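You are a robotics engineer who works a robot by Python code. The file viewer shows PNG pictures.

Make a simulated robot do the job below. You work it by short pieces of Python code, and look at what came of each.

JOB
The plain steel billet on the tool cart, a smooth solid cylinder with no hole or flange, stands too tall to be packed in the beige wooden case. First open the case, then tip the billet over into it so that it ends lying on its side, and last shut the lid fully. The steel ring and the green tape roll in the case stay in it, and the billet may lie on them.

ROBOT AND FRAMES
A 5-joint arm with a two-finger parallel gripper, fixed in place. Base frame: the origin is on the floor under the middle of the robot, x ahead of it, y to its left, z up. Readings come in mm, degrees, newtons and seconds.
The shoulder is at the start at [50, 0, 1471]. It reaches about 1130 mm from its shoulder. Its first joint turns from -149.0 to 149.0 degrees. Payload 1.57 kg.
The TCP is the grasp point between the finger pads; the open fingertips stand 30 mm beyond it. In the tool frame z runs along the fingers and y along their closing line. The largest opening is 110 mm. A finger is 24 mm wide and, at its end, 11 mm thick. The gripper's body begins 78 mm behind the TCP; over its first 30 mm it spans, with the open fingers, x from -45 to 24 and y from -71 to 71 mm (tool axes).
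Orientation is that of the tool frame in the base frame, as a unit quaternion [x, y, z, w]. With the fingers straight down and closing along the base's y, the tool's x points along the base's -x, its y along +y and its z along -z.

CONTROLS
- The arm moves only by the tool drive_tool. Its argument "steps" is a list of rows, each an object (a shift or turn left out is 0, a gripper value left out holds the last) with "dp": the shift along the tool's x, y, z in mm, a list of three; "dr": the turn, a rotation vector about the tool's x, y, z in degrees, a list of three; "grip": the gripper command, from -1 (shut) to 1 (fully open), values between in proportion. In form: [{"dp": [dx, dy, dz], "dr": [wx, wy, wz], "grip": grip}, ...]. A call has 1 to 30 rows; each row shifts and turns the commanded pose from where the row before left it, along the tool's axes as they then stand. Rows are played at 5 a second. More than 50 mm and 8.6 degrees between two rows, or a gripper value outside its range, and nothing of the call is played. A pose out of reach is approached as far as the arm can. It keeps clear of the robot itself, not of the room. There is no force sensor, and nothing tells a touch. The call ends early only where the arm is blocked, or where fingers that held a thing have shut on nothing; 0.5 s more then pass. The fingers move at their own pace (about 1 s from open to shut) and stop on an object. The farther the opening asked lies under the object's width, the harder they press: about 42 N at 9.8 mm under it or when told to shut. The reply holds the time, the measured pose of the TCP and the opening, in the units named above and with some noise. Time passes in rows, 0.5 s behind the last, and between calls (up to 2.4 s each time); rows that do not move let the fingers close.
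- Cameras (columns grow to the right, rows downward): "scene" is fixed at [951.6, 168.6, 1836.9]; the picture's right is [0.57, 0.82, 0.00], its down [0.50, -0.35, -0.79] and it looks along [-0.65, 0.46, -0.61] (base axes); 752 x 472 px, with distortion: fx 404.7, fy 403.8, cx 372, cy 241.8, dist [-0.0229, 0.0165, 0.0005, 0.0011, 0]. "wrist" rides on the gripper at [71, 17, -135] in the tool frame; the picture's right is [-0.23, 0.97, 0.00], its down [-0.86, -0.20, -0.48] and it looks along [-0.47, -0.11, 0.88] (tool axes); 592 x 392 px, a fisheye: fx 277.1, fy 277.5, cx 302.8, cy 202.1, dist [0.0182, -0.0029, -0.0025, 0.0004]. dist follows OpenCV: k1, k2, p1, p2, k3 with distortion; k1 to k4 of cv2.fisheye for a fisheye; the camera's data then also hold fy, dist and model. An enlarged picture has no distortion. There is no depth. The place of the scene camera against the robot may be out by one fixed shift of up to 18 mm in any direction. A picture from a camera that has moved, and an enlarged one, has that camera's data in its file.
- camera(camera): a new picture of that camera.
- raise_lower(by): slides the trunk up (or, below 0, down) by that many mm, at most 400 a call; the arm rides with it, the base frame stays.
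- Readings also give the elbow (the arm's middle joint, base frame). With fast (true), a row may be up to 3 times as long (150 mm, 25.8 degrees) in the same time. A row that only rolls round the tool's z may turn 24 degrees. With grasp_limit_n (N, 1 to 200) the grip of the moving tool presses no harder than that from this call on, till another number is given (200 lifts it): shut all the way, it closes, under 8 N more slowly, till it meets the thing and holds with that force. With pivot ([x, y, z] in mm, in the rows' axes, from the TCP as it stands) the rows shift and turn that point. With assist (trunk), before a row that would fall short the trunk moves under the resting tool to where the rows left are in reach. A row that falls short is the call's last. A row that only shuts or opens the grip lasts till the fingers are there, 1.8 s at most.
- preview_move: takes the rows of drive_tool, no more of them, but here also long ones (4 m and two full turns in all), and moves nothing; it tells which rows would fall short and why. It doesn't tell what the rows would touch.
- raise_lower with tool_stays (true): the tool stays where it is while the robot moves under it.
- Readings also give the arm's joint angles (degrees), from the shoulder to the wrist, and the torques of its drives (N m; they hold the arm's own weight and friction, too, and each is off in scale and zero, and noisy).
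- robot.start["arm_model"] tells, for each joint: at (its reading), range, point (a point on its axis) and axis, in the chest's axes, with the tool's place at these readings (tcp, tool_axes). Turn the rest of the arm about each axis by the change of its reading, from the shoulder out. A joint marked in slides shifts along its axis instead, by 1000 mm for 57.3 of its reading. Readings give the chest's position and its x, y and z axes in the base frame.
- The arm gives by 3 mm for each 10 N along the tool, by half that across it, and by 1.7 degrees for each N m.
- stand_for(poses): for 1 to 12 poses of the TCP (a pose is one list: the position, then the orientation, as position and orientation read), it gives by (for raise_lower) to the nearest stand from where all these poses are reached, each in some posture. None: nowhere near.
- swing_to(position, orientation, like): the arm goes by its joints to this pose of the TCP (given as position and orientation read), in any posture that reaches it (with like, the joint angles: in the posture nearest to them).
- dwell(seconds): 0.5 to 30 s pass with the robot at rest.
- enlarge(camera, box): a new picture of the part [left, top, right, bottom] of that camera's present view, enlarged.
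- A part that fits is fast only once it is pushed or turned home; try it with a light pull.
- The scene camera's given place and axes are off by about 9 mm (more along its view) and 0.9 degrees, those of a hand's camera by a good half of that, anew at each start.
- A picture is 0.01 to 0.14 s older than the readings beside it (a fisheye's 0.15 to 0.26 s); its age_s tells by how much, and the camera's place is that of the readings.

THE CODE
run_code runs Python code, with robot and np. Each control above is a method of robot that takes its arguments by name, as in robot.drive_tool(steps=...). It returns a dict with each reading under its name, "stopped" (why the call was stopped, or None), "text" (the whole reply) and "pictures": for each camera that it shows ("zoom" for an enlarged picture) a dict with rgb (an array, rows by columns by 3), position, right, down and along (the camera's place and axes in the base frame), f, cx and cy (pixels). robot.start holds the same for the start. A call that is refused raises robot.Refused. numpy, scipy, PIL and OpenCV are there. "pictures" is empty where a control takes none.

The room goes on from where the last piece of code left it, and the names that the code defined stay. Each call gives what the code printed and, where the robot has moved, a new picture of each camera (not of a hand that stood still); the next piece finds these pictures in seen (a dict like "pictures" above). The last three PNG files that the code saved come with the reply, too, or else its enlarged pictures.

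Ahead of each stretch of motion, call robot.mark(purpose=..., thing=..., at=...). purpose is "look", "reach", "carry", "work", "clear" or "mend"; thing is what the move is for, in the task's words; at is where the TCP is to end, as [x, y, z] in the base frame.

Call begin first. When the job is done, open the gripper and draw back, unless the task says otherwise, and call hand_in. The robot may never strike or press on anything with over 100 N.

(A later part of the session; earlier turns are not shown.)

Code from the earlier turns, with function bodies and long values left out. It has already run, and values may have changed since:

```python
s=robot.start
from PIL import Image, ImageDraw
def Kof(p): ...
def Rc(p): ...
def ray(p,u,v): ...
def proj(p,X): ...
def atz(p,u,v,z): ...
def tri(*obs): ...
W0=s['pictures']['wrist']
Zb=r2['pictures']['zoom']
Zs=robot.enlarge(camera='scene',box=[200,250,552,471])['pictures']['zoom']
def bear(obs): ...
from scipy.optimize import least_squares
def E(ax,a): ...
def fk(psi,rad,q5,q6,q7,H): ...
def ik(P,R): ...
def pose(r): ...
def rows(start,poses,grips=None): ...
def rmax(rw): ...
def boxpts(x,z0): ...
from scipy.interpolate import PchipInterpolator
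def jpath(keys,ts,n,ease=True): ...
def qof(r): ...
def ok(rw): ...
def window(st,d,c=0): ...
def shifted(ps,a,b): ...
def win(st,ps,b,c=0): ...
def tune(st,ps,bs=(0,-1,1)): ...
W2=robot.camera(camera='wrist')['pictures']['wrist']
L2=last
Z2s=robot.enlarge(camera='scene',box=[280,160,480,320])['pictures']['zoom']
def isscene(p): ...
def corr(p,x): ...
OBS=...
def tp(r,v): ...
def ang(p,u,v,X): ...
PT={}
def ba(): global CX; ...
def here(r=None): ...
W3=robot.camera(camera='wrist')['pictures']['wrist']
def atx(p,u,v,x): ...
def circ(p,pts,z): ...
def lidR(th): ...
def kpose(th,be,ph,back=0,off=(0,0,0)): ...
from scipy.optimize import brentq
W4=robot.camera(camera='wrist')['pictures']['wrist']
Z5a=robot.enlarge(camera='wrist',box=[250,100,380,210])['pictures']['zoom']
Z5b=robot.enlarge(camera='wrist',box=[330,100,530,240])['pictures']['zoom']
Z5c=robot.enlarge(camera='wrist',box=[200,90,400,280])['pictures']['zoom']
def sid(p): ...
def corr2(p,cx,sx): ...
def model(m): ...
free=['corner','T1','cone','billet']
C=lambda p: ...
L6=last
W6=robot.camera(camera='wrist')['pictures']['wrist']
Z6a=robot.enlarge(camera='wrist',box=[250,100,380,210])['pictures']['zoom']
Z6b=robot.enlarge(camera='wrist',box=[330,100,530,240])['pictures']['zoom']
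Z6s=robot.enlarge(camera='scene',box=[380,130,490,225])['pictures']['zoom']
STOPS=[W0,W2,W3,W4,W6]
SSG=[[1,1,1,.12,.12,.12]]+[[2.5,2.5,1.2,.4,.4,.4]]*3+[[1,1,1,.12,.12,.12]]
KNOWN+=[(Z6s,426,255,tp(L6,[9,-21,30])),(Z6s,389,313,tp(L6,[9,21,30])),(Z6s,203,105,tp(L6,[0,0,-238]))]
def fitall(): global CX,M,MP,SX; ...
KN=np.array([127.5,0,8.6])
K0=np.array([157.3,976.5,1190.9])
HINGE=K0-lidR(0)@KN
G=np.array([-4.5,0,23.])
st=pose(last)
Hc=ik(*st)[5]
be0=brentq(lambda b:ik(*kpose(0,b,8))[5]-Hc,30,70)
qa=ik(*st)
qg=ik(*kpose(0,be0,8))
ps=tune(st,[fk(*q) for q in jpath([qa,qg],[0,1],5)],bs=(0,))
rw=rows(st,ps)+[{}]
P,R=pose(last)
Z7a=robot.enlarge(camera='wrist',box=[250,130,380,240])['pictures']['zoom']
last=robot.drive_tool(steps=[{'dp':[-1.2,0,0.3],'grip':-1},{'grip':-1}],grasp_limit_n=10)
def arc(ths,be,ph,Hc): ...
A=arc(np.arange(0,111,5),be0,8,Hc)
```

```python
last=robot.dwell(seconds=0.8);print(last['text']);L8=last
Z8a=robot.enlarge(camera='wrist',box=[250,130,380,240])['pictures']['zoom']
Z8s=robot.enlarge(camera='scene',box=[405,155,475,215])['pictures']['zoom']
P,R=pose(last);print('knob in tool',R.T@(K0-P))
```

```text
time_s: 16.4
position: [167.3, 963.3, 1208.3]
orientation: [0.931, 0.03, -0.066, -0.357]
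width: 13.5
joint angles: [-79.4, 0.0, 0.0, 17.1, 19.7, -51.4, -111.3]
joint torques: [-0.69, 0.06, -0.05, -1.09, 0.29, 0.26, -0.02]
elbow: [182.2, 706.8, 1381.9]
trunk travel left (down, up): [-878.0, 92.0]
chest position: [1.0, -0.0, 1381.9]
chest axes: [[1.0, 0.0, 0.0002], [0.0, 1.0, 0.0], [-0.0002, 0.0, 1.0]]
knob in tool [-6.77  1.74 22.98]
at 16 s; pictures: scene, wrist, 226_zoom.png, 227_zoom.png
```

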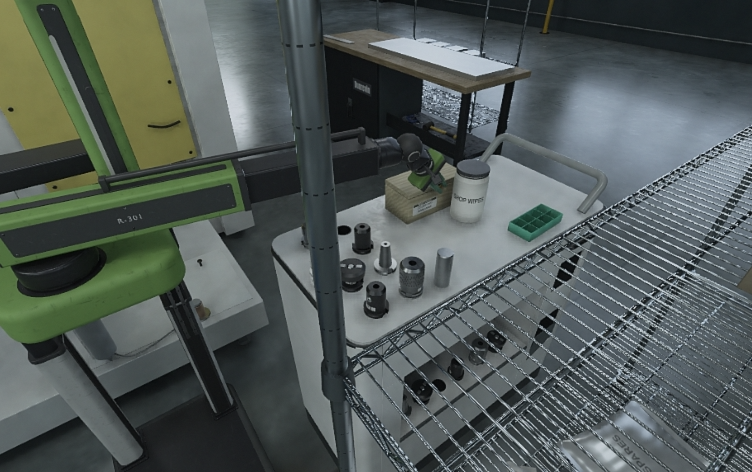

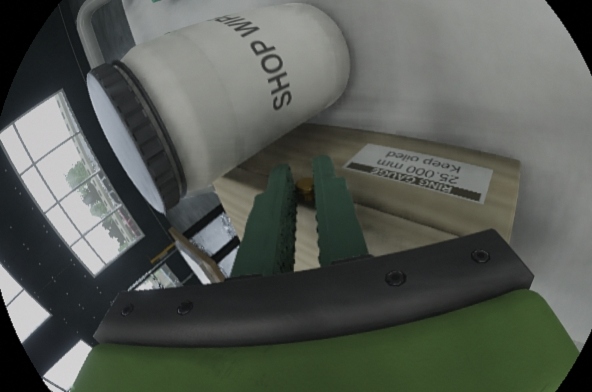

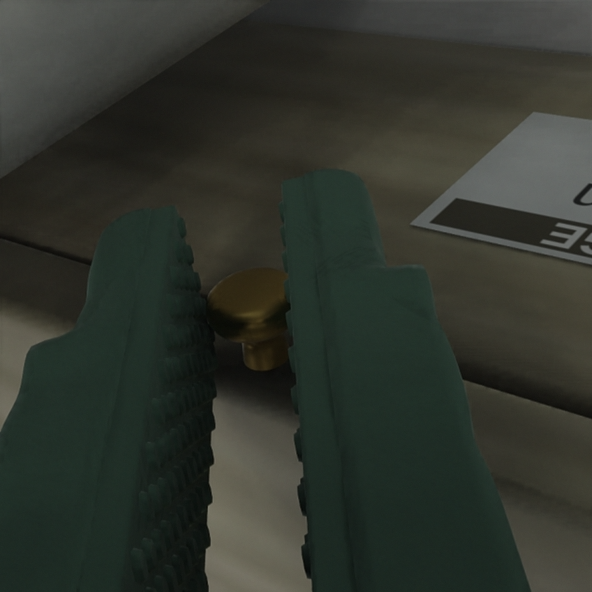

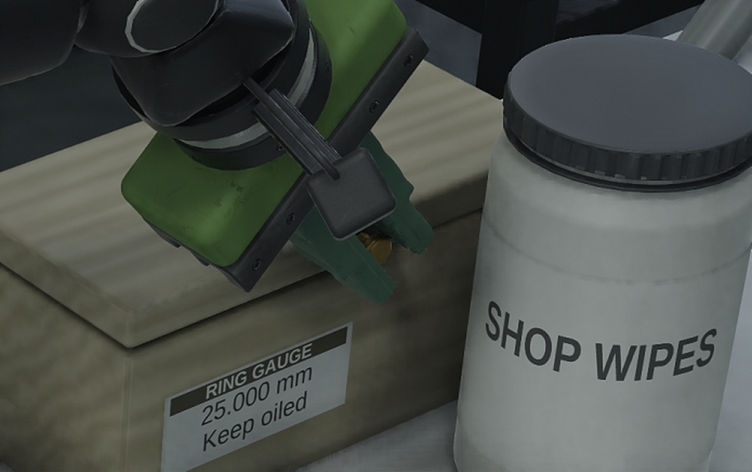

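```python
def ease(a,b,n):u=np.arange(1,n+1)/n;return a+(b-a)*(0.5*u+0.5*(3*u**2-2*u**3))
G=np.array([-5,0,23.])
P,R=pose(last);st=(kpose(0,be0,8)[0],R);Hc=ik(*st)[5]
A1=arc(ease(0,48,16),be0,8,Hc)
ps=tune(st,[kpose(*a) for a in A1],bs=(0,));rw=rows(st,ps);print(rmax(rw))
robot.mark(purpose='work',thing='lid of the wooden case',at=[float(x) for x in kpose(95,60,18)[0]])
last=robot.drive_tool(steps=rw+[{}]);print(last['text']);print(ik(*pose(last)),ik(*ps[-1]),ps[-1][0]);L9=last;cmd=ps[-1]
W9=robot.camera(camera='wrist')['pictures']['wrist']
Z9a=robot.enlarge(camera='wrist',box=[250,130,380,240])['pictures']['zoom']
Z9s=robot.enlarge(camera='scene',box=[360,120,490,230])['pictures']['zoom']
print(proj(C(Z9s),[MP[n] for n in('bnb','fnb','lab_bl','lab_tr','bns')]))
```

```text
b 0 [-3.28125, 2.03125]
(16, np.float64(8.436114116239162), np.float64(4.222087098365699))
time_s: 20.1
position: [108.0, 955.6, 1294.4]
orientation: [0.789, 0.248, 0.296, -0.478]
width: 13.5
joint angles: [-89.8, 0.0, 0.0, 12.7, -31.4, -25.6, -105.1]
joint torques: [-1.49, 0.05, -0.04, 3.04, -0.19, 1.68, -0.06]
elbow: [52.7, 641.5, 1380.9]
joints allow a turn about the tool's z of: [280.0, -60.0]
trunk travel left (down, up): [-878.0, 92.0]
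chest position: [1.0, -0.4, 1381.7]
chest axes: [[1.0, 0.0, 0.0001], [0.0, 1.0, 0.0002], [-0.0001, -0.0002, 1.0]]
[  89.75  741.17  -31.56  -25.58 -104.96 1381.96] [  89.74  741.35  -31.    -25.47 -105.62 1381.9 ] [ 107.04  955.98 1294.18]
[[203.73 378.66]
 [299.35 449.07]
 [321.65 412.87]
 [426.76 325.39]
 [204.94 274.16]]
at 20 s; pictures: scene, wrist, 240_zoom.png, 241_zoom.png
```

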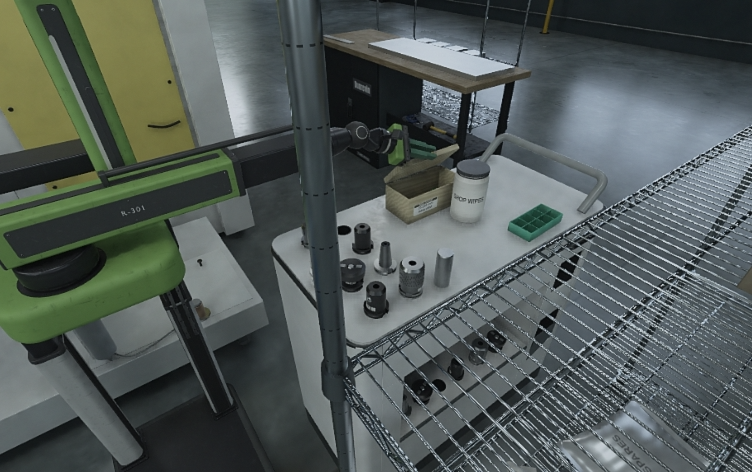

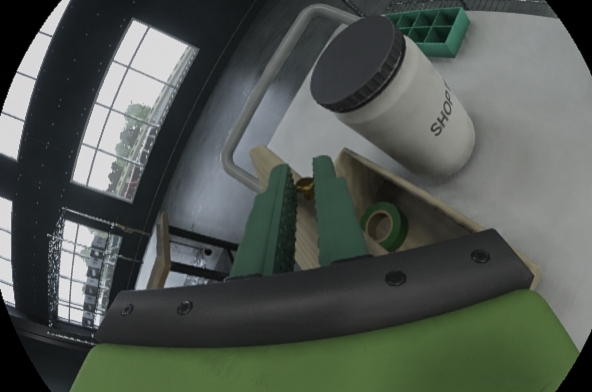

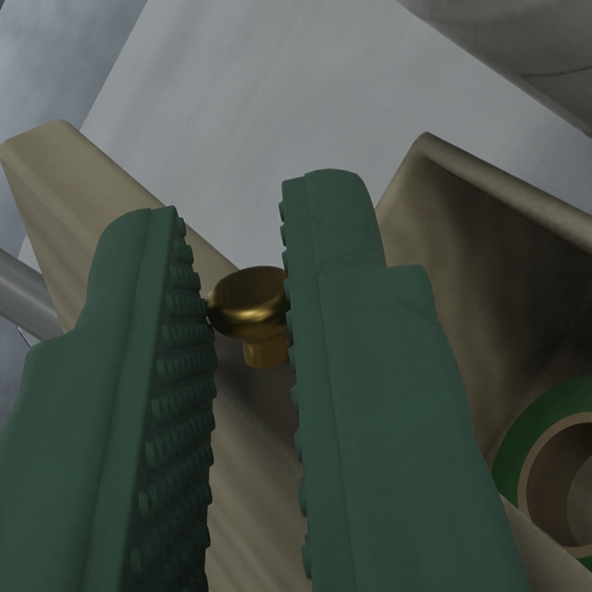

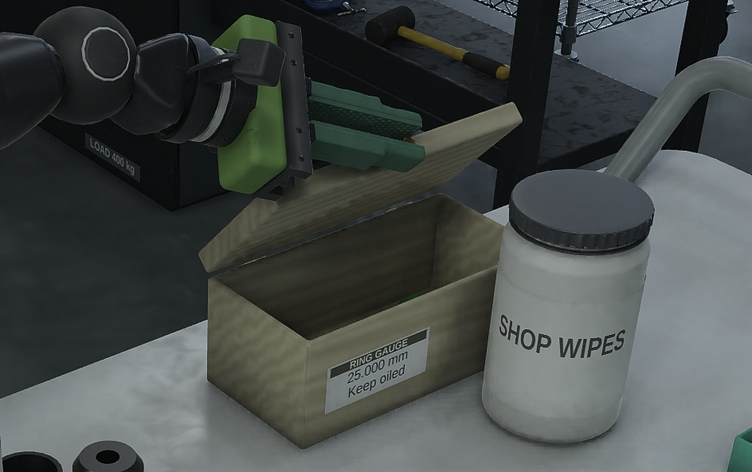

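```python
st=cmd;Hc=ik(*st)[5];be=A1[-1][1]
A2=[(th,be,brentq(lambda p:ik(*kpose(th,be,p))[5]-Hc,-5,50)) for th in ease(48,95,15)];print(A2[0],A2[-1])
ps=tune(st,[kpose(*a) for a in A2],bs=(0,));rw=rows(st,ps);print(rmax(rw))
last=robot.drive_tool(steps=rw+[{}]);print(last['text']);print(ik(*pose(last)),ik(*ps[-1]),ps[-1][0]);L10=last;cmd=ps[-1]
W10=robot.camera(camera='wrist')['pictures']['wrist']
Z10a=robot.enlarge(camera='wrist',box=[250,130,380,240])['pictures']['zoom']
Z10s=robot.enlarge(camera='scene',box=[360,120,490,230])['pictures']['zoom']
```

```text
(np.float64(49.86607407407407), np.float64(65.04647133133747), 6.4461399817682965) (np.float64(95.0), np.float64(65.04647133133747), 17.383730488170336)
b 0 None
Traceback (most recent call last):
  File "code29", line 4, in <module>
    ps=tune(st,[kpose(*a) for a in A2],bs=(0,));rw=rows(st,ps);print(rmax(rw))
  File "code10", line 23, in tune
    return shifted(ps,best[1],best[2])
                      ~~~~^^^
TypeError: 'NoneType' object is not subscriptable
at 20 s; pictures: scene, wrist
```

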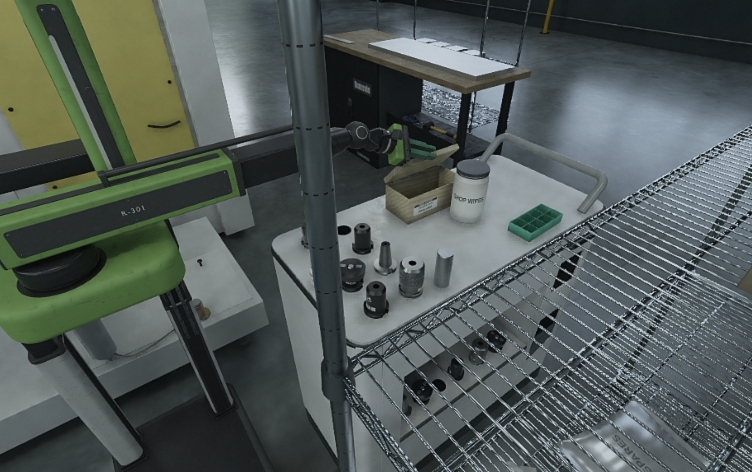

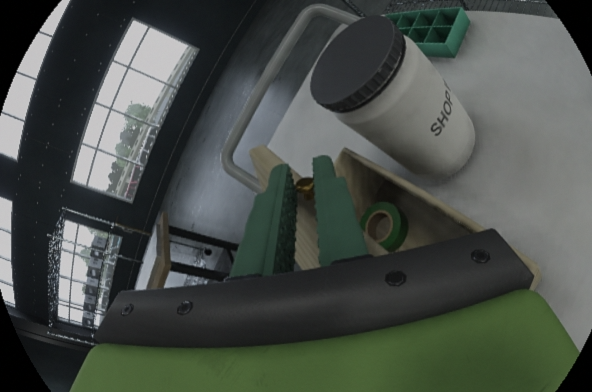

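```python
ps=[kpose(*a) for a in A2]
for p in ps[::2]:print(ik(*p))
for a in (-2,0,2):print(robot.preview_move(steps=rows(st,shifted(ps,a,0)))['text'])
print(robot.preview_move(steps=rows(pose(last),ps))['text'])
```

```text
[  90.33  741.1   -34.76  -25.68 -103.69 1381.9 ]
[  91.79  741.24  -42.56  -26.61 -100.95 1381.9 ]
[  93.51  742.4   -50.19  -28.13  -99.73 1381.9 ]
[  95.34  744.86  -56.36  -30.14 -100.65 1381.9 ]
[  97.15  748.78  -60.73  -32.52 -103.4  1381.9 ]
[  98.84  754.    -63.48  -35.12 -107.15 1381.9 ]
[ 100.27  759.87  -65.02  -37.68 -110.92 1381.9 ]
[ 101.28  764.99  -65.75  -39.73 -113.81 1381.9 ]
would fall short: row 8, 9, 10, 11, 12, 13, 14, 15 (row 8: the arm would meet the robot's body; short by 9.0 mm and 4.0 degrees; no clear posture reaches the last pose from here; it does with the tool turned by [1.0, 8.0, 29.0] degrees about the base axes; with assist the robot looks for a place from which the rows are in reach)
would fall short: row 8, 9, 10, 11, 12, 13, 14, 15 (row 8: the arm would meet the robot's body; short by 3.0 mm and 1.0 degrees; no clear posture reaches the last pose from here; it does with the tool turned by [1.0, 8.0, 29.0] degrees about the base axes; with assist the robot looks for a place from which the rows are in reach)
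would fall short: row 8, 9, 10, 11, 12, 13, 14, 15 (row 8: the arm would meet the robot's body; short by 4.0 mm and 1.0 degrees; no clear posture reaches the last pose from here; with assist the robot looks for a place from which the rows are in reach)
would fall short: row 8, 9, 10, 11, 12, 13, 14, 15 (row 8: the arm would meet the robot's body; short by 3.0 mm and 1.0 degrees; no clear posture reaches the last pose from here; it does with the tool turned by [1.0, 8.0, 29.0] degrees about the base axes; with assist the robot looks for a place from which the rows are in reach)
at 20 s; pictures: scene, wrist
```

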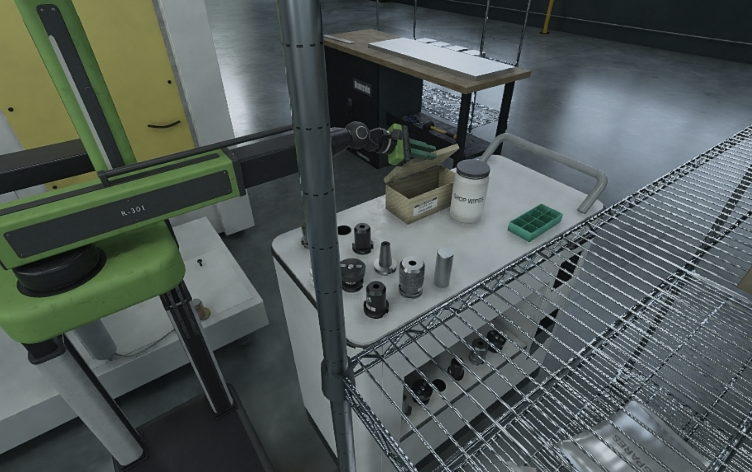

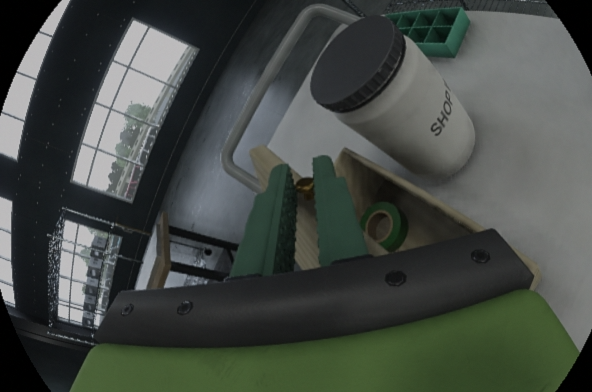

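```python
qc=ik(*st)
for rad in (720,745,800):
    lo,hi=90,104
    for _ in range(6):
        m=(lo+hi)/2;q=qc.copy();q[0]=m;q[1]=rad
        t=robot.preview_move(steps=rows(st,[fk(*x) for x in jpath([qc,q],[0,1],6,False)]))['text']
        if t.startswith('every'):lo=m
        else:hi=m
    print(rad,lo,hi)
def drawbox(im,p,Pz,lo,hi,col):
    P,R=Pz;c=np.array([[x,y,z] for x in(lo[0],hi[0]) for y in(lo[1],hi[1]) for z in(lo[2],hi[2])],float);uv=proj(C(p),P+c@R.T);d=ImageDraw.Draw(im)
    for i in range(8):
        for b in(1,2,4):
            if not i&b:d.line([tuple(uv[i]),tuple(uv[i|b])],fill=col)
for nm,p,L,cr in(('a',Zs,s,(60,200,320,472)),('b',Z2s,L2,(300,130,580,440))):
    im=Image.fromarray(np.clip(p['rgb'].astype(float)*1.8,0,255).astype('uint8'));drawbox(im,p,pose(L),(-55,-18,-135),(-30,18,-100),'red');drawbox(im,p,pose(L),(-24,-66,-108),(24,66,-78),'yellow')
    im=im.crop(cr);im.resize((im.width*3,im.height*3),Image.LANCZOS).save(nm+'.png')
```

```text
720 96.125 96.34375
745 96.125 96.34375
800 96.125 96.34375
at 20 s; pictures: scene, wrist, a.png, b.png
```

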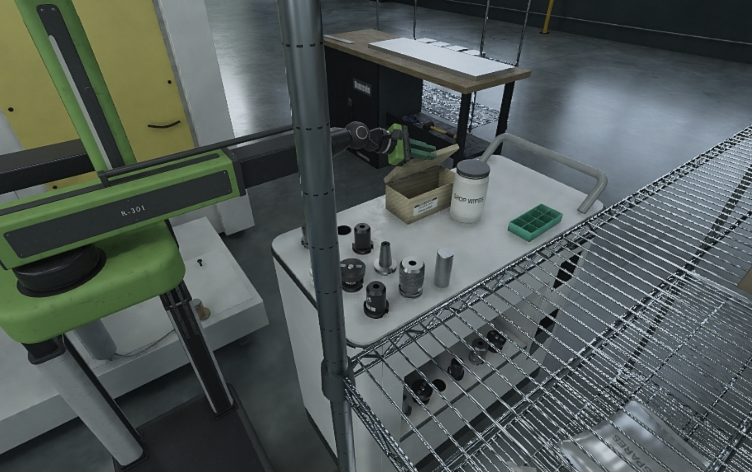

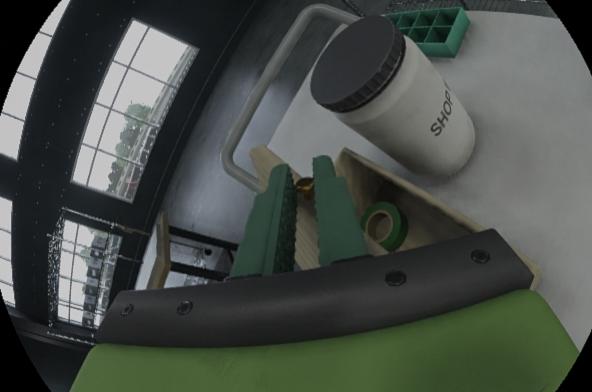

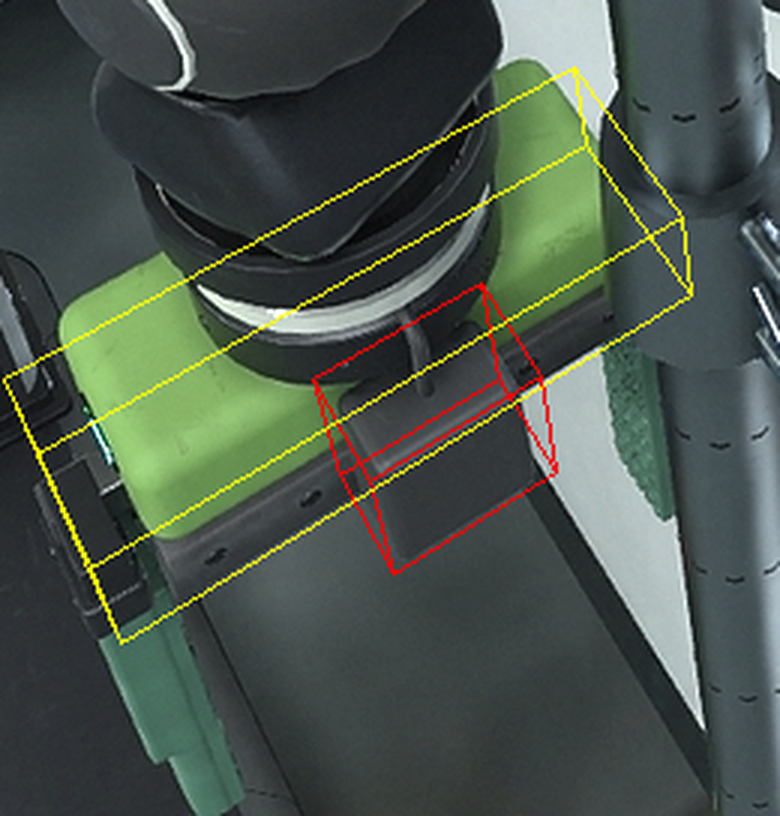

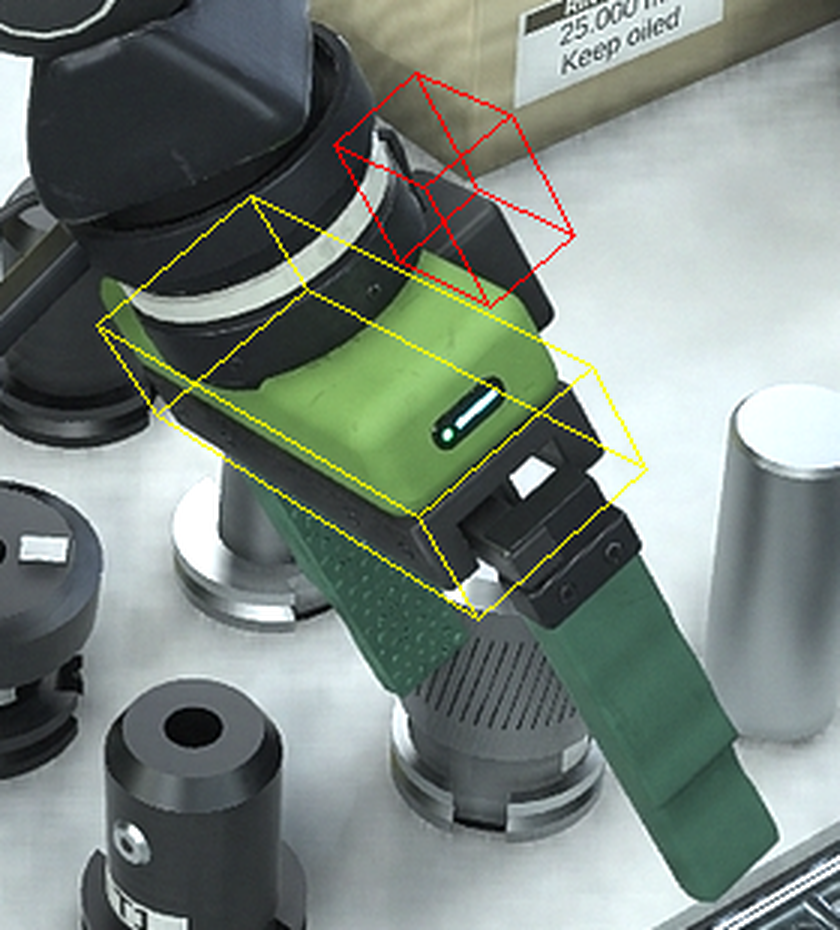

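```python
def intool(p,L,u,v,x):
    P,R=pose(L);o,w=ray(C(p),u,v);o=R.T@(o-P);w=R.T@w;return o+w*(x-o[0])/w[0]
for u,v in((400,570),(537,485),(378,480),(508,392)):print(intool(Zs,s,u/3+60,v/3+200,-45))
print(intool(Z2s,L2,553/3+300,322/3+130,-45),intool(Z2s,L2,500/3+300,205/3+130,-45))
def surf(lo,hi,st_=3):
    g=np.array(np.meshgrid(*[np.linspace(a,b,int((b-a)/st_)+2) for a,b in zip(lo,hi)])).reshape(3,-1).T
    return g[((g==lo)|(g==hi)).any(1)]
def parts(w):return dict(box=surf((-45,-16,-125),(-24,16,-86)),body=surf((-24,-58,-122),(24,58,-78),4),fing=np.r_[surf((-12,w/2,-78),(12,w/2+11,26),2),surf((-12,-w/2-11,-78),(12,-w/2,26),2),surf((-12,w/2,-78),(12,w/2+16,5),2),surf((-12,-w/2-16,-78),(12,-w/2,5),2),surf((-9,w/2,26),(9,w/2+11,30),2),surf((-9,-w/2-11,26),(9,-w/2,30),2)],cam=surf((55,-2,-165),(95,38,-125),4))
def dbox(X,lo,hi):
    d=np.maximum(np.array(lo)-X,X-np.array(hi));return (np.linalg.norm(np.maximum(d,0),axis=1)+np.minimum(d.max(1),0)).min()
def lidclear(p,th,PS):
    P,R=p;return {k:round(float(dbox((P+v@R.T-HINGE)@lidR(th),(0,-120,0),(118.5,120,18))),1) for k,v in PS.items()}
PS=parts(13.5)
def solve2(th,psi,x0):
    return least_squares(lambda x:[(ik(*kpose(th,*x))[5]-Hc),(ik(*kpose(th,*x))[0]-psi)*13],x0).x
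fpsi=PchipInterpolator([48,60,70,80,90,120],[89.74,93,94.9,95.5,95.6,95.6])
x=[65,7]
for th in range(52,113,5):
    x=solve2(th,float(fpsi(th)),x);p=kpose(th,*x);print(th,x,ik(*p),lidclear(p,th,PS))
```

```text
[-45.   -14.73 -82.09]
[-45.    16.49 -81.66]
[ -45.    -14.31 -116.57]
[ -45.     14.36 -119.44]
[-45.    -8.11 -78.62] [ -45.    -12.95 -115.54]
52 [65.02  6.31] [  90.95  741.12  -38.23  -26.06 -102.27 1381.9 ] {'box': 22.8, 'body': 1.2, 'fing': 1.7, 'cam': 89.4}
57 [64.99  6.35] [  92.29  741.56  -45.01  -27.06 -100.26 1381.9 ] {'box': 22.9, 'body': 1.3, 'fing': 1.7, 'cam': 89.5}
62 [65.26  6.93] [  93.45  742.02  -49.87  -27.9  -100.13 1381.9 ] {'box': 22.5, 'body': 2.3, 'fing': 1.7, 'cam': 90.5}
67 [65.75  7.88] [  94.5   742.52  -53.44  -28.6  -101.25 1381.9 ] {'box': 21.7, 'body': 4.0, 'fing': 1.7, 'cam': 92.2}
72 [67.61  9.46] [  95.07  740.91  -54.36  -27.87 -105.09 1381.9 ] {'box': 18.5, 'body': 6.9, 'fing': 1.6, 'cam': 95.0}
77 [70.3  11.18] [  95.4   738.4   -53.67  -26.39 -110.69 1381.9 ] {'box': 13.6, 'body': 9.9, 'fing': 1.6, 'cam': 98.1}
82 [73.71 12.84] [  95.53  735.48  -51.35  -24.41 -118.12 1381.9 ] {'box': 7.2, 'body': 12.9, 'fing': 1.5, 'cam': 101.2}
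87 [77.45 14.24] [  95.59  732.99  -47.7   -22.42 -127.03 1381.9 ] {'box': -0.1, 'body': 15.4, 'fing': 1.5, 'cam': 104.0}
92 [81.44 15.33] [  95.6   731.13  -42.62  -20.63 -137.53 1381.9 ] {'box': -0.8, 'body': 17.4, 'fing': 1.5, 'cam': 106.2}
97 [85.52 16.07] [  95.6   730.07  -36.22  -19.22 -149.44 1381.9 ] {'box': 0.7, 'body': 18.7, 'fing': 1.4, 'cam': 107.8}
102 [89.65 16.45] [  95.6   729.83  -28.74  -18.33 -162.48 1381.9 ] {'box': 1.5, 'body': 19.4, 'fing': 1.4, 'cam': 108.6}
107 [93.79 16.48] [  95.6   730.41  -20.6   -18.03 -176.17 1381.9 ] {'box': 1.6, 'body': 19.4, 'fing': 1.4, 'cam': 108.6}
112 [97.9  16.15] [  95.6   731.8   -12.48  -18.35  170.17 1381.9 ] {'box': 0.9, 'body': 18.8, 'fing': 1.4, 'cam': 108.1}
at 20 s; pictures: none, as the robot has not moved
```

```python
fpsi=PchipInterpolator([48,60,70,78,85,120],[89.74,93,95.0,95.7,95.85,95.85])
x=[65,7];A2=[]
for th in ease(48,85,13):
    x=solve2(th,float(fpsi(th)),x);A2.append((th,*x))
print(A2[-1],lidclear(kpose(*A2[-1]),85,PS))
ps=tune(st,[kpose(*a) for a in A2],bs=(0,));rw=rows(st,ps);print(rmax(rw))
robot.mark(purpose='work',thing='lid of the wooden case',at=[float(x) for x in ps[-1][0]])
last=robot.drive_tool(steps=rw+[{}]);print(last['text']);print(ik(*pose(last)),ik(*ps[-1]),ps[-1][0]);L10=last;cmd=ps[-1]
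W10=robot.camera(camera='wrist')['pictures']['wrist']
Z10a=robot.enlarge(camera='wrist',box=[250,130,380,240])['pictures']['zoom']
Z10s=robot.enlarge(camera='scene',box=[360,120,490,230])['pictures']['zoom']
Z10t=robot.enlarge(camera='scene',box=[350,110,430,175])['pictures']['zoom']
```

```text
(np.float64(85.0), np.float64(75.07665478376052), np.float64(13.642542692027291)) {'box': 4.6, 'body': 14.4, 'fing': 1.5, 'cam': 102.9}
b 0 [-3.28125, 3.59375]
(13, np.float64(8.225046130217962), np.float64(3.4321433623240245))
time_s: 23.2
position: [28.5, 955.4, 1320.4]
orientation: [0.644, 0.461, 0.463, -0.398]
width: 13.5
joint angles: [-95.9, 0.0, 0.0, 12.4, -51.7, -24.4, -120.6]
joint torques: [-0.51, 0.05, -0.05, 0.78, -0.38, 1.17, -0.02]
elbow: [-15.9, 630.4, 1382.4]
joints allow a turn about the tool's z of: [290.0, -50.0]
trunk travel left (down, up): [-878.0, 92.0]
chest position: [0.9, 0.1, 1381.7]
chest axes: [[1.0, 0.0, 0.0002], [0.0, 1.0, -0.0001], [-0.0002, 0.0001, 1.0]]
[  95.94  735.75  -51.97  -24.39 -120.38 1380.97] [  95.85  735.11  -50.98  -24.07 -121.5  1382.05] [  27.96  955.14 1320.94]
at 23 s; pictures: scene, wrist, 286_zoom.png, 287_zoom.png, 288_zoom.png
```

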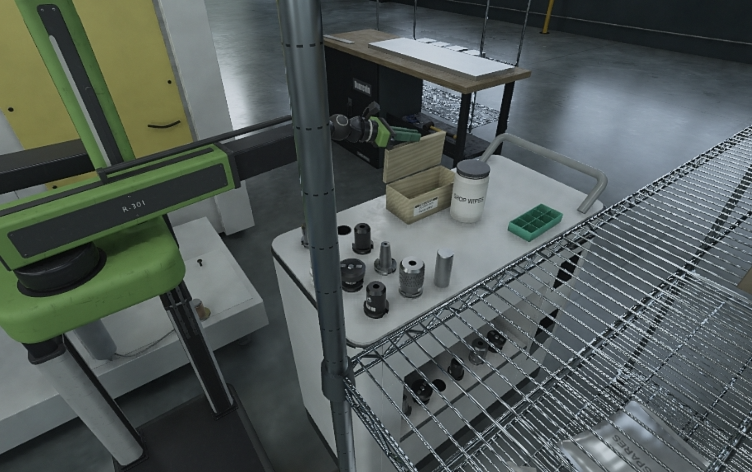

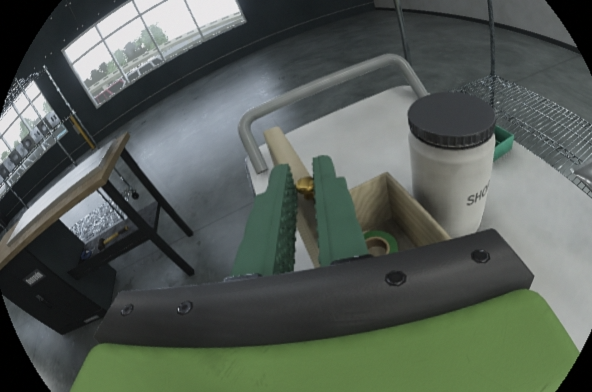

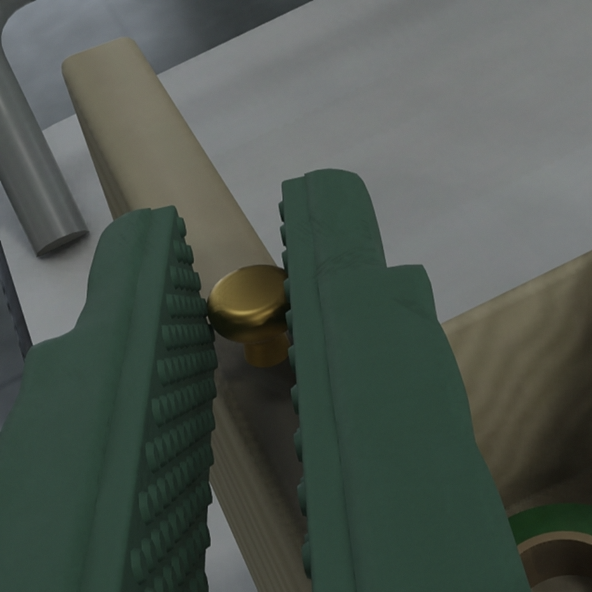

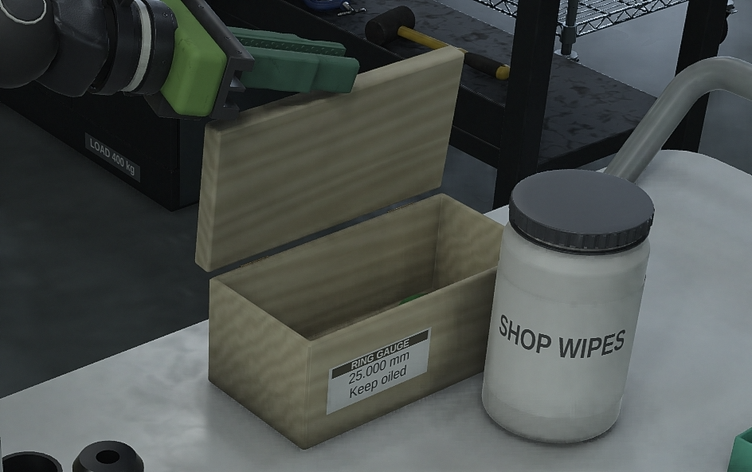

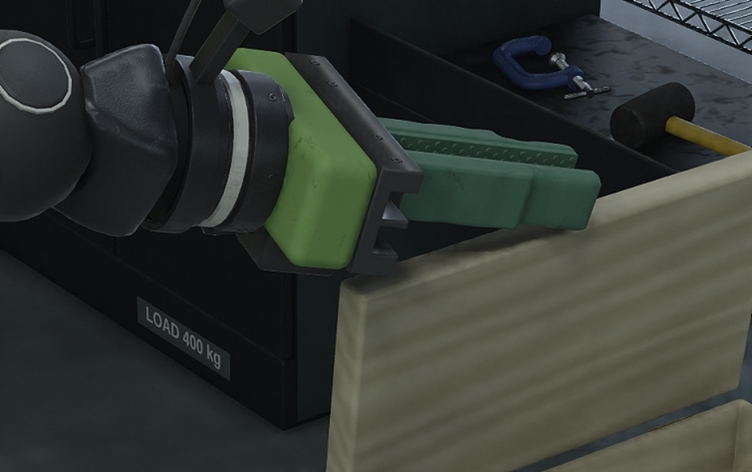

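```python
last=robot.drive_tool(steps=[{'grip':-0.66},{},{}]);print(last['text'])
Z11a=robot.enlarge(camera='wrist',box=[250,130,380,240])['pictures']['zoom']
```

```text
time_s: 24.1
position: [28.5, 955.1, 1320.5]
orientation: [0.642, 0.464, 0.461, -0.399]
width: 18.4
joint angles: [-95.8, 0.0, 0.0, 12.3, -51.1, -24.0, -121.3]
joint torques: [-0.62, 0.05, -0.05, 0.27, -0.31, 0.71, -0.06]
elbow: [-14.4, 633.5, 1380.9]
joints allow a turn about the tool's z of: [290.0, -50.0]
trunk travel left (down, up): [-878.0, 92.0]
chest position: [0.9, -0.0, 1381.7]
chest axes: [[1.0, 0.0, 0.0002], [0.0, 1.0, -0.0001], [-0.0002, 0.0001, 1.0]]
at 24 s; pictures: scene, wrist, 291_zoom.png
```

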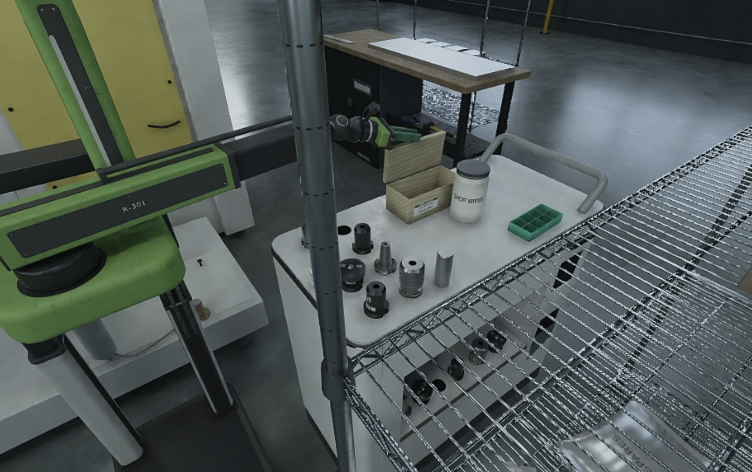

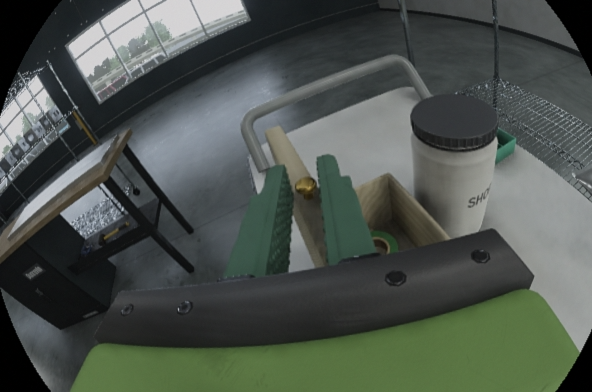

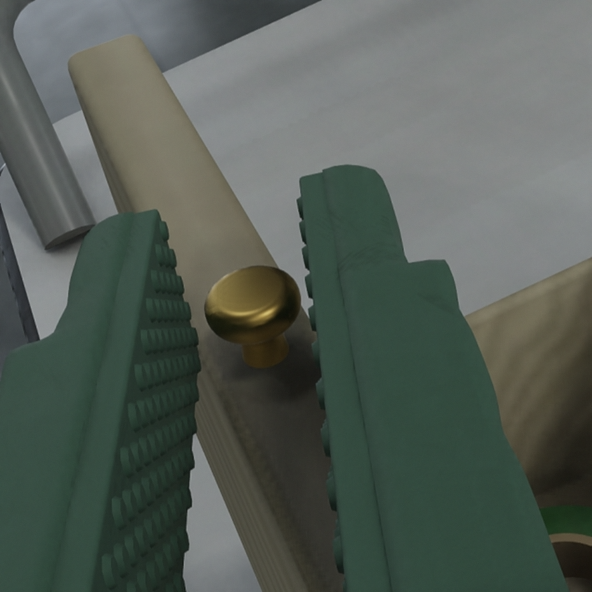

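```python
P,R=pose(last);Kn=P+R@np.array([-5.6,-.3,23]);print(Kn,HINGE+lidR(85)@KN)
HINGE=Kn-lidR(85)@KN;G=np.array([-6.5,0,23.])
robot.mark(purpose='work',thing='lid of the wooden case',at=[float(x) for x in kpose(100,88,19)[0]])
last=robot.raise_lower(by=12);print(last['text'])
st=pose(last);Hc=ik(*st)[5];q=ik(*st);x=[75,16];ps=[]
x=solve2(85,95.8,x);ps=[fk(*k) for k in jpath([q,ik(*kpose(85,*x))],[0,1],2,False)]
for th in ease(85,101,8):
    x=solve2(th,95.7,x);ps.append(kpose(th,*x));print(round(th),x,ik(*ps[-1]),lidclear(ps[-1],th-1,parts(18.4)))
ps=tune(st,ps,bs=(0,));rw=rows(st,ps);print(rmax(rw))
last=robot.drive_tool(steps=rw+[{}]);print(last['text']);cmd=ps[-1];L12=last
W12=robot.camera(camera='wrist')['pictures']['wrist']
Z12a=robot.enlarge(camera='wrist',box=[250,130,380,240])['pictures']['zoom']
Z12s=robot.enlarge(camera='scene',box=[360,120,490,230])['pictures']['zoom']
```

```text
[  32.51  975.54 1309.25] [  32.35  975.63 1310.06]
time_s: 24.9
position: [28.3, 955.2, 1332.9]
orientation: [0.642, 0.465, 0.461, -0.399]
width: 18.4
joint angles: [-95.8, 0.0, 0.0, 12.3, -51.0, -24.1, -121.5]
joint torques: [-0.5, 0.05, -0.05, 0.44, -0.35, 0.76, -0.03]
elbow: [-13.9, 634.4, 1396.8]
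trunk travel left (down, up): [-890.0, 80.0]
chest position: [-0.9, 0.2, 1395.4]
chest axes: [[1.0, 0.0, 0.0002], [0.0, 1.0, 0.0], [-0.0002, 0.0, 1.0]]
86 [76.06 16.66] [  95.7   737.92  -44.63  -25.01 -128.83 1393.98] {'box': 5.8, 'body': 20.9, 'fing': 2.9, 'cam': 110.2}
88 [77.7  17.16] [  95.7   737.01  -42.9   -24.27 -132.66 1393.98] {'box': 4.4, 'body': 21.8, 'fing': 2.9, 'cam': 111.2}
91 [79.68 17.69] [  95.7   736.09  -40.63  -23.47 -137.46 1393.98] {'box': 5.2, 'body': 22.7, 'fing': 2.8, 'cam': 112.3}
93 [81.84 18.17] [  95.7   735.31  -37.93  -22.7  -142.93 1393.98] {'box': 6.1, 'body': 23.6, 'fing': 2.8, 'cam': 113.3}
95 [84.02 18.56] [  95.7   734.76  -34.98  -22.04 -148.67 1393.98] {'box': 6.9, 'body': 24.3, 'fing': 2.8, 'cam': 114.1}
98 [86.05 18.84] [  95.7   734.44  -32.06  -21.54 -154.19 1393.98] {'box': 7.5, 'body': 24.8, 'fing': 2.8, 'cam': 114.7}
100 [87.75 19.01] [  95.7   734.31  -29.49  -21.2  -158.93 1393.98] {'box': 7.8, 'body': 25.1, 'fing': 2.8, 'cam': 115.1}
101 [88.96 19.09] [  95.7   734.3   -27.61  -21.02 -162.34 1393.98] {'box': 8.0, 'body': 25.2, 'fing': 2.8, 'cam': 115.3}
b 0 [-3.59375, 4.84375]
(10, np.float64(5.335303434195979), np.float64(3.2814754328587292))
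time_s: 27.5
position: [-4.4, 956.3, 1318.7]
orientation: [0.537, 0.608, 0.467, -0.353]
width: 18.4
joint angles: [-95.6, 0.0, 0.0, 12.3, -27.9, -20.9, -162.1]
joint torques: [0.02, 0.05, -0.05, 0.56, -0.12, 1.2, -0.05]
elbow: [-11.9, 634.6, 1394.0]
joints allow a turn about the tool's z of: [330.0, -10.0]
trunk travel left (down, up): [-890.0, 80.0]
chest position: [-0.9, 0.3, 1395.4]
chest axes: [[1.0, 0.0, 0.0002], [0.0, 1.0, -0.0001], [-0.0002, 0.0001, 1.0]]
at 28 s; pictures: scene, wrist, 305_zoom.png, 306_zoom.png
```

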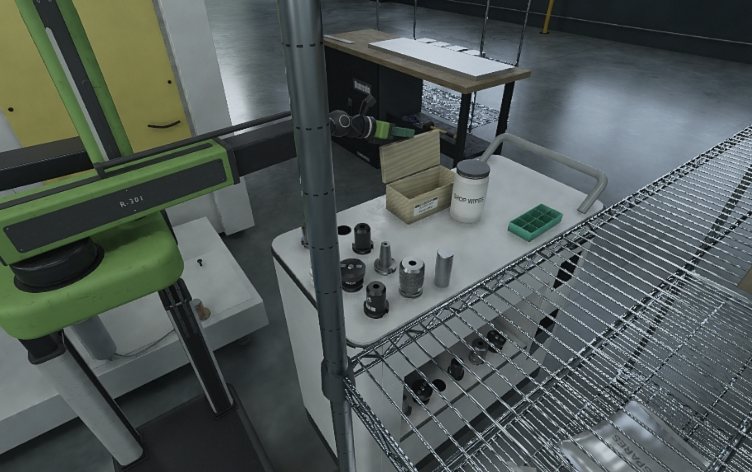

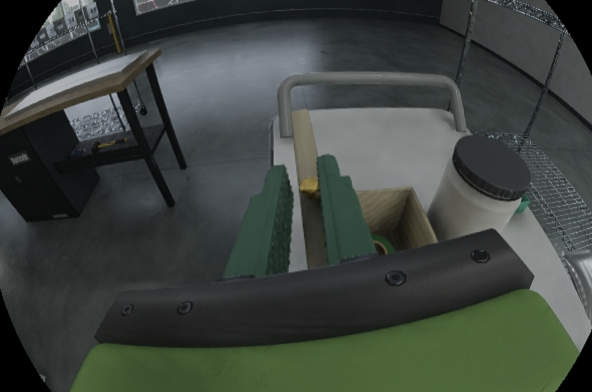

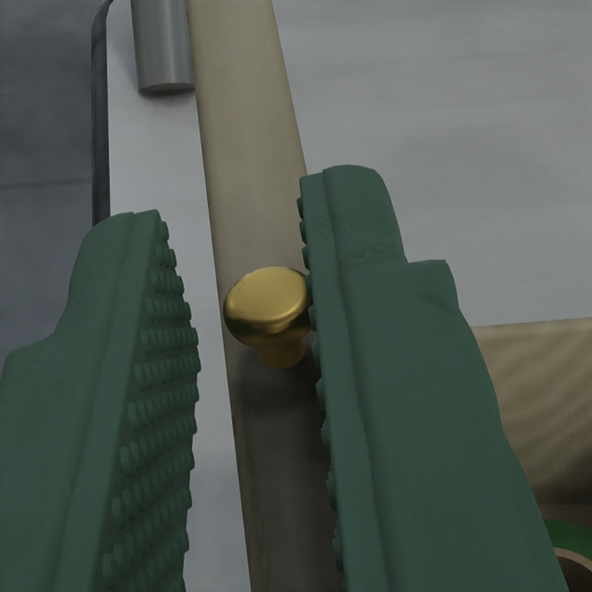

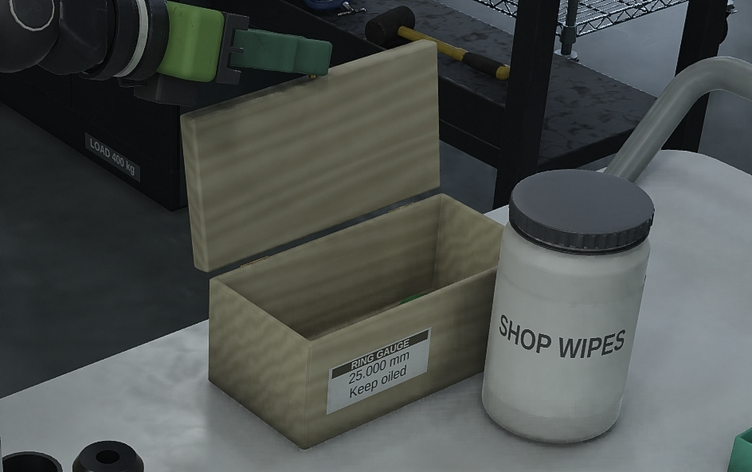

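```python
P,R=pose(last);KOPEN=P+R@np.array([-6.2,2.2,23]);print(KOPEN);QOPEN=ik(*cmd)
Zh=robot.enlarge(camera='scene',box=[270,170,350,260])['pictures']['zoom']
Zi=robot.enlarge(camera='scene',box=[280,225,380,305])['pictures']['zoom']
for nm,p in(('a',Zh),('b',Zi)):Image.fromarray((255*(p['rgb']/255.)**.6).astype('uint8')).save(nm+'.png')
z0=1089.5
for n,(u,v) in dict(chuck=(415,326),cone=(322,245),T1=(290,396),mill=(198,305),h3=(240,175),hid=(55,158),bottle=(85,300)).items():print(n,atz(C(Zb),u,v,z0+4))
def topz(p,u,v,b):o,w=ray(C(p),u,v);return o+w*np.linalg.norm((b-o)[:2])/np.linalg.norm(w[:2])
print(topz(Zb,420,228,atz(C(Zb),415,326,z0+4)))
```

```text
[   0.51  976.04 1306.1 ]
chuck [ 385.71  677.12 1093.5 ]
cone [ 277.08  675.26 1093.5 ]
T1 [ 388.74  565.9  1093.5 ]
mill [ 277.76  563.22 1093.5 ]
h3 [ 169.92  672.37 1093.5 ]
hid [  62.9   561.71 1093.5 ]
bottle [ 225.49  499.14 1093.5 ]
[ 384.96  676.3  1184.9 ]
at 28 s; pictures: a.png, b.png
```

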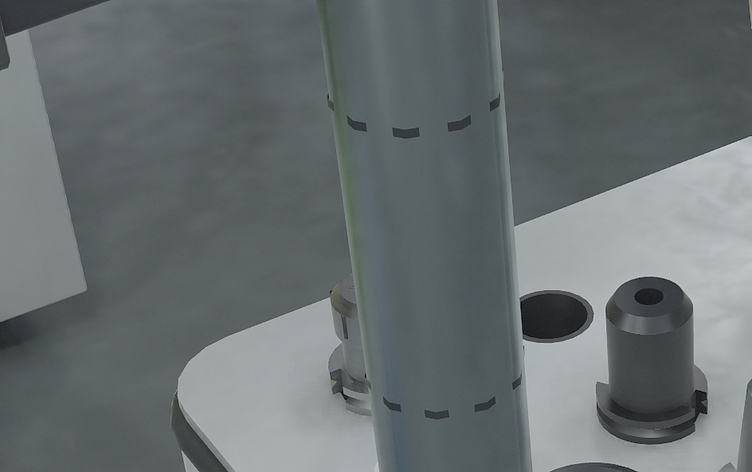

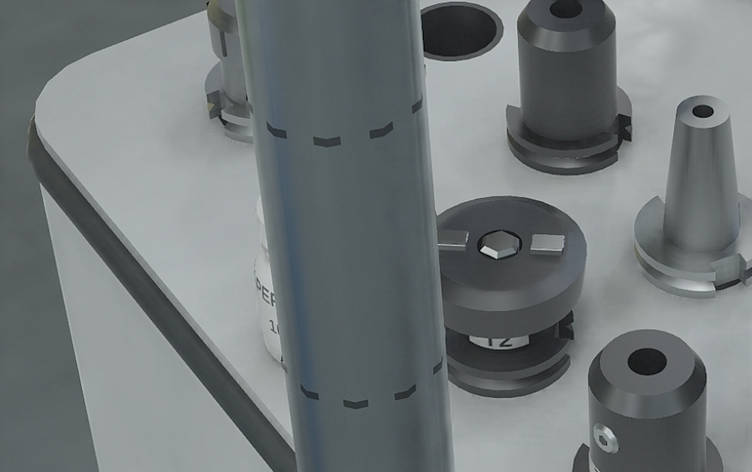

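```python
robot.mark(purpose='clear',thing='lid of the wooden case',at=[-4.,956.,1354.])
last=robot.raise_lower(by=35)
qa=here();st=fk(*qa);H=qa[5]
Q=jpath([qa,[91,745,-25,-25,-162,H],[86.5,765,-18,-47,-160,H]],[0,.42,1],11)
ps=[fk(*q) for q in Q];gr=np.linspace(-.55,.3,11)
print([min(lidclear(p,100,parts((g+1)*55)).values()) for p,g in zip(ps,gr)],ps[-1][0])
ps=tune(st,ps,bs=(0,));rw=rows(st,ps,gr);print(rmax(rw))
robot.mark(purpose='reach',thing='steel billet',at=[396.,765.,1163.])
last=robot.drive_tool(steps=rw+[{}],grasp_limit_n=200);print(last['text']);cmd=ps[-1];L13=last
W13=robot.camera(camera='wrist')['pictures']['wrist']
Z13a=robot.enlarge(camera='wrist',box=[170,70,410,300])['pictures']['zoom']
```

```text
[34.9, 30.4, 27.1, 32.5, 39.2, 38.5, 43.0, 50.6, 57.3, 62.1, 65.4] [ 160.3   922.3  1264.26]
b 0 [-2.65625, 3.28125]
(11, np.float64(22.898237704011354), np.float64(4.896142735383007))
time_s: 31.3
position: [159.0, 924.3, 1264.5]
orientation: [0.736, 0.553, 0.333, -0.204]
width: 71.6
joint angles: [-86.5, 0.0, 0.0, 14.1, -17.9, -46.8, -160.1]
joint torques: [-0.57, 0.05, -0.05, 0.38, -0.36, 0.86, 0.04]
elbow: [86.2, 663.6, 1432.2]
joints allow a turn about the tool's z of: [330.0, -10.0]
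trunk travel left (down, up): [-925.0, 45.0]
chest position: [0.5, -0.0, 1429.7]
chest axes: [[1.0, 0.0, 0.0002], [0.0, 1.0, -0.0001], [-0.0002, 0.0001, 1.0]]
at 31 s; pictures: scene, wrist, 322_zoom.png
```

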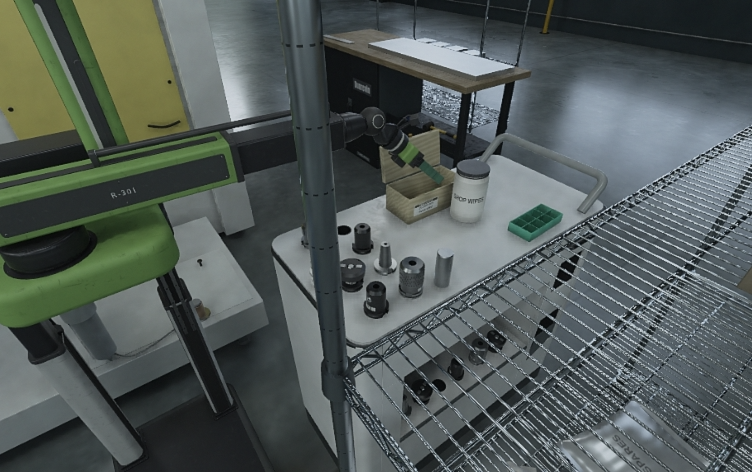

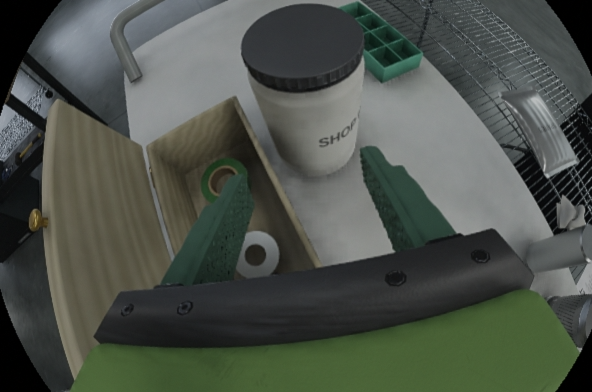

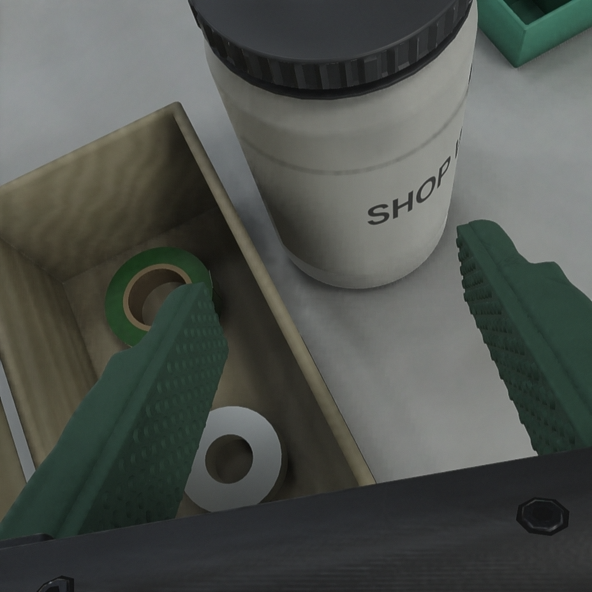

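```python
Z13b=robot.enlarge(camera='wrist',box=[130,85,300,230])['pictures']['zoom']
Z13c=robot.enlarge(camera='wrist',box=[215,205,330,295])['pictures']['zoom']
Z13d=robot.enlarge(camera='wrist',box=[520,205,592,285])['pictures']['zoom']
for nm,p in(('a',Z13b),('b',Z13c),('c',Z13d)):Image.fromarray((255*(p['rgb']/255.)**.6).astype('uint8')).save(nm+'.png')
```

```text
at 31 s; pictures: a.png, b.png, c.png
```

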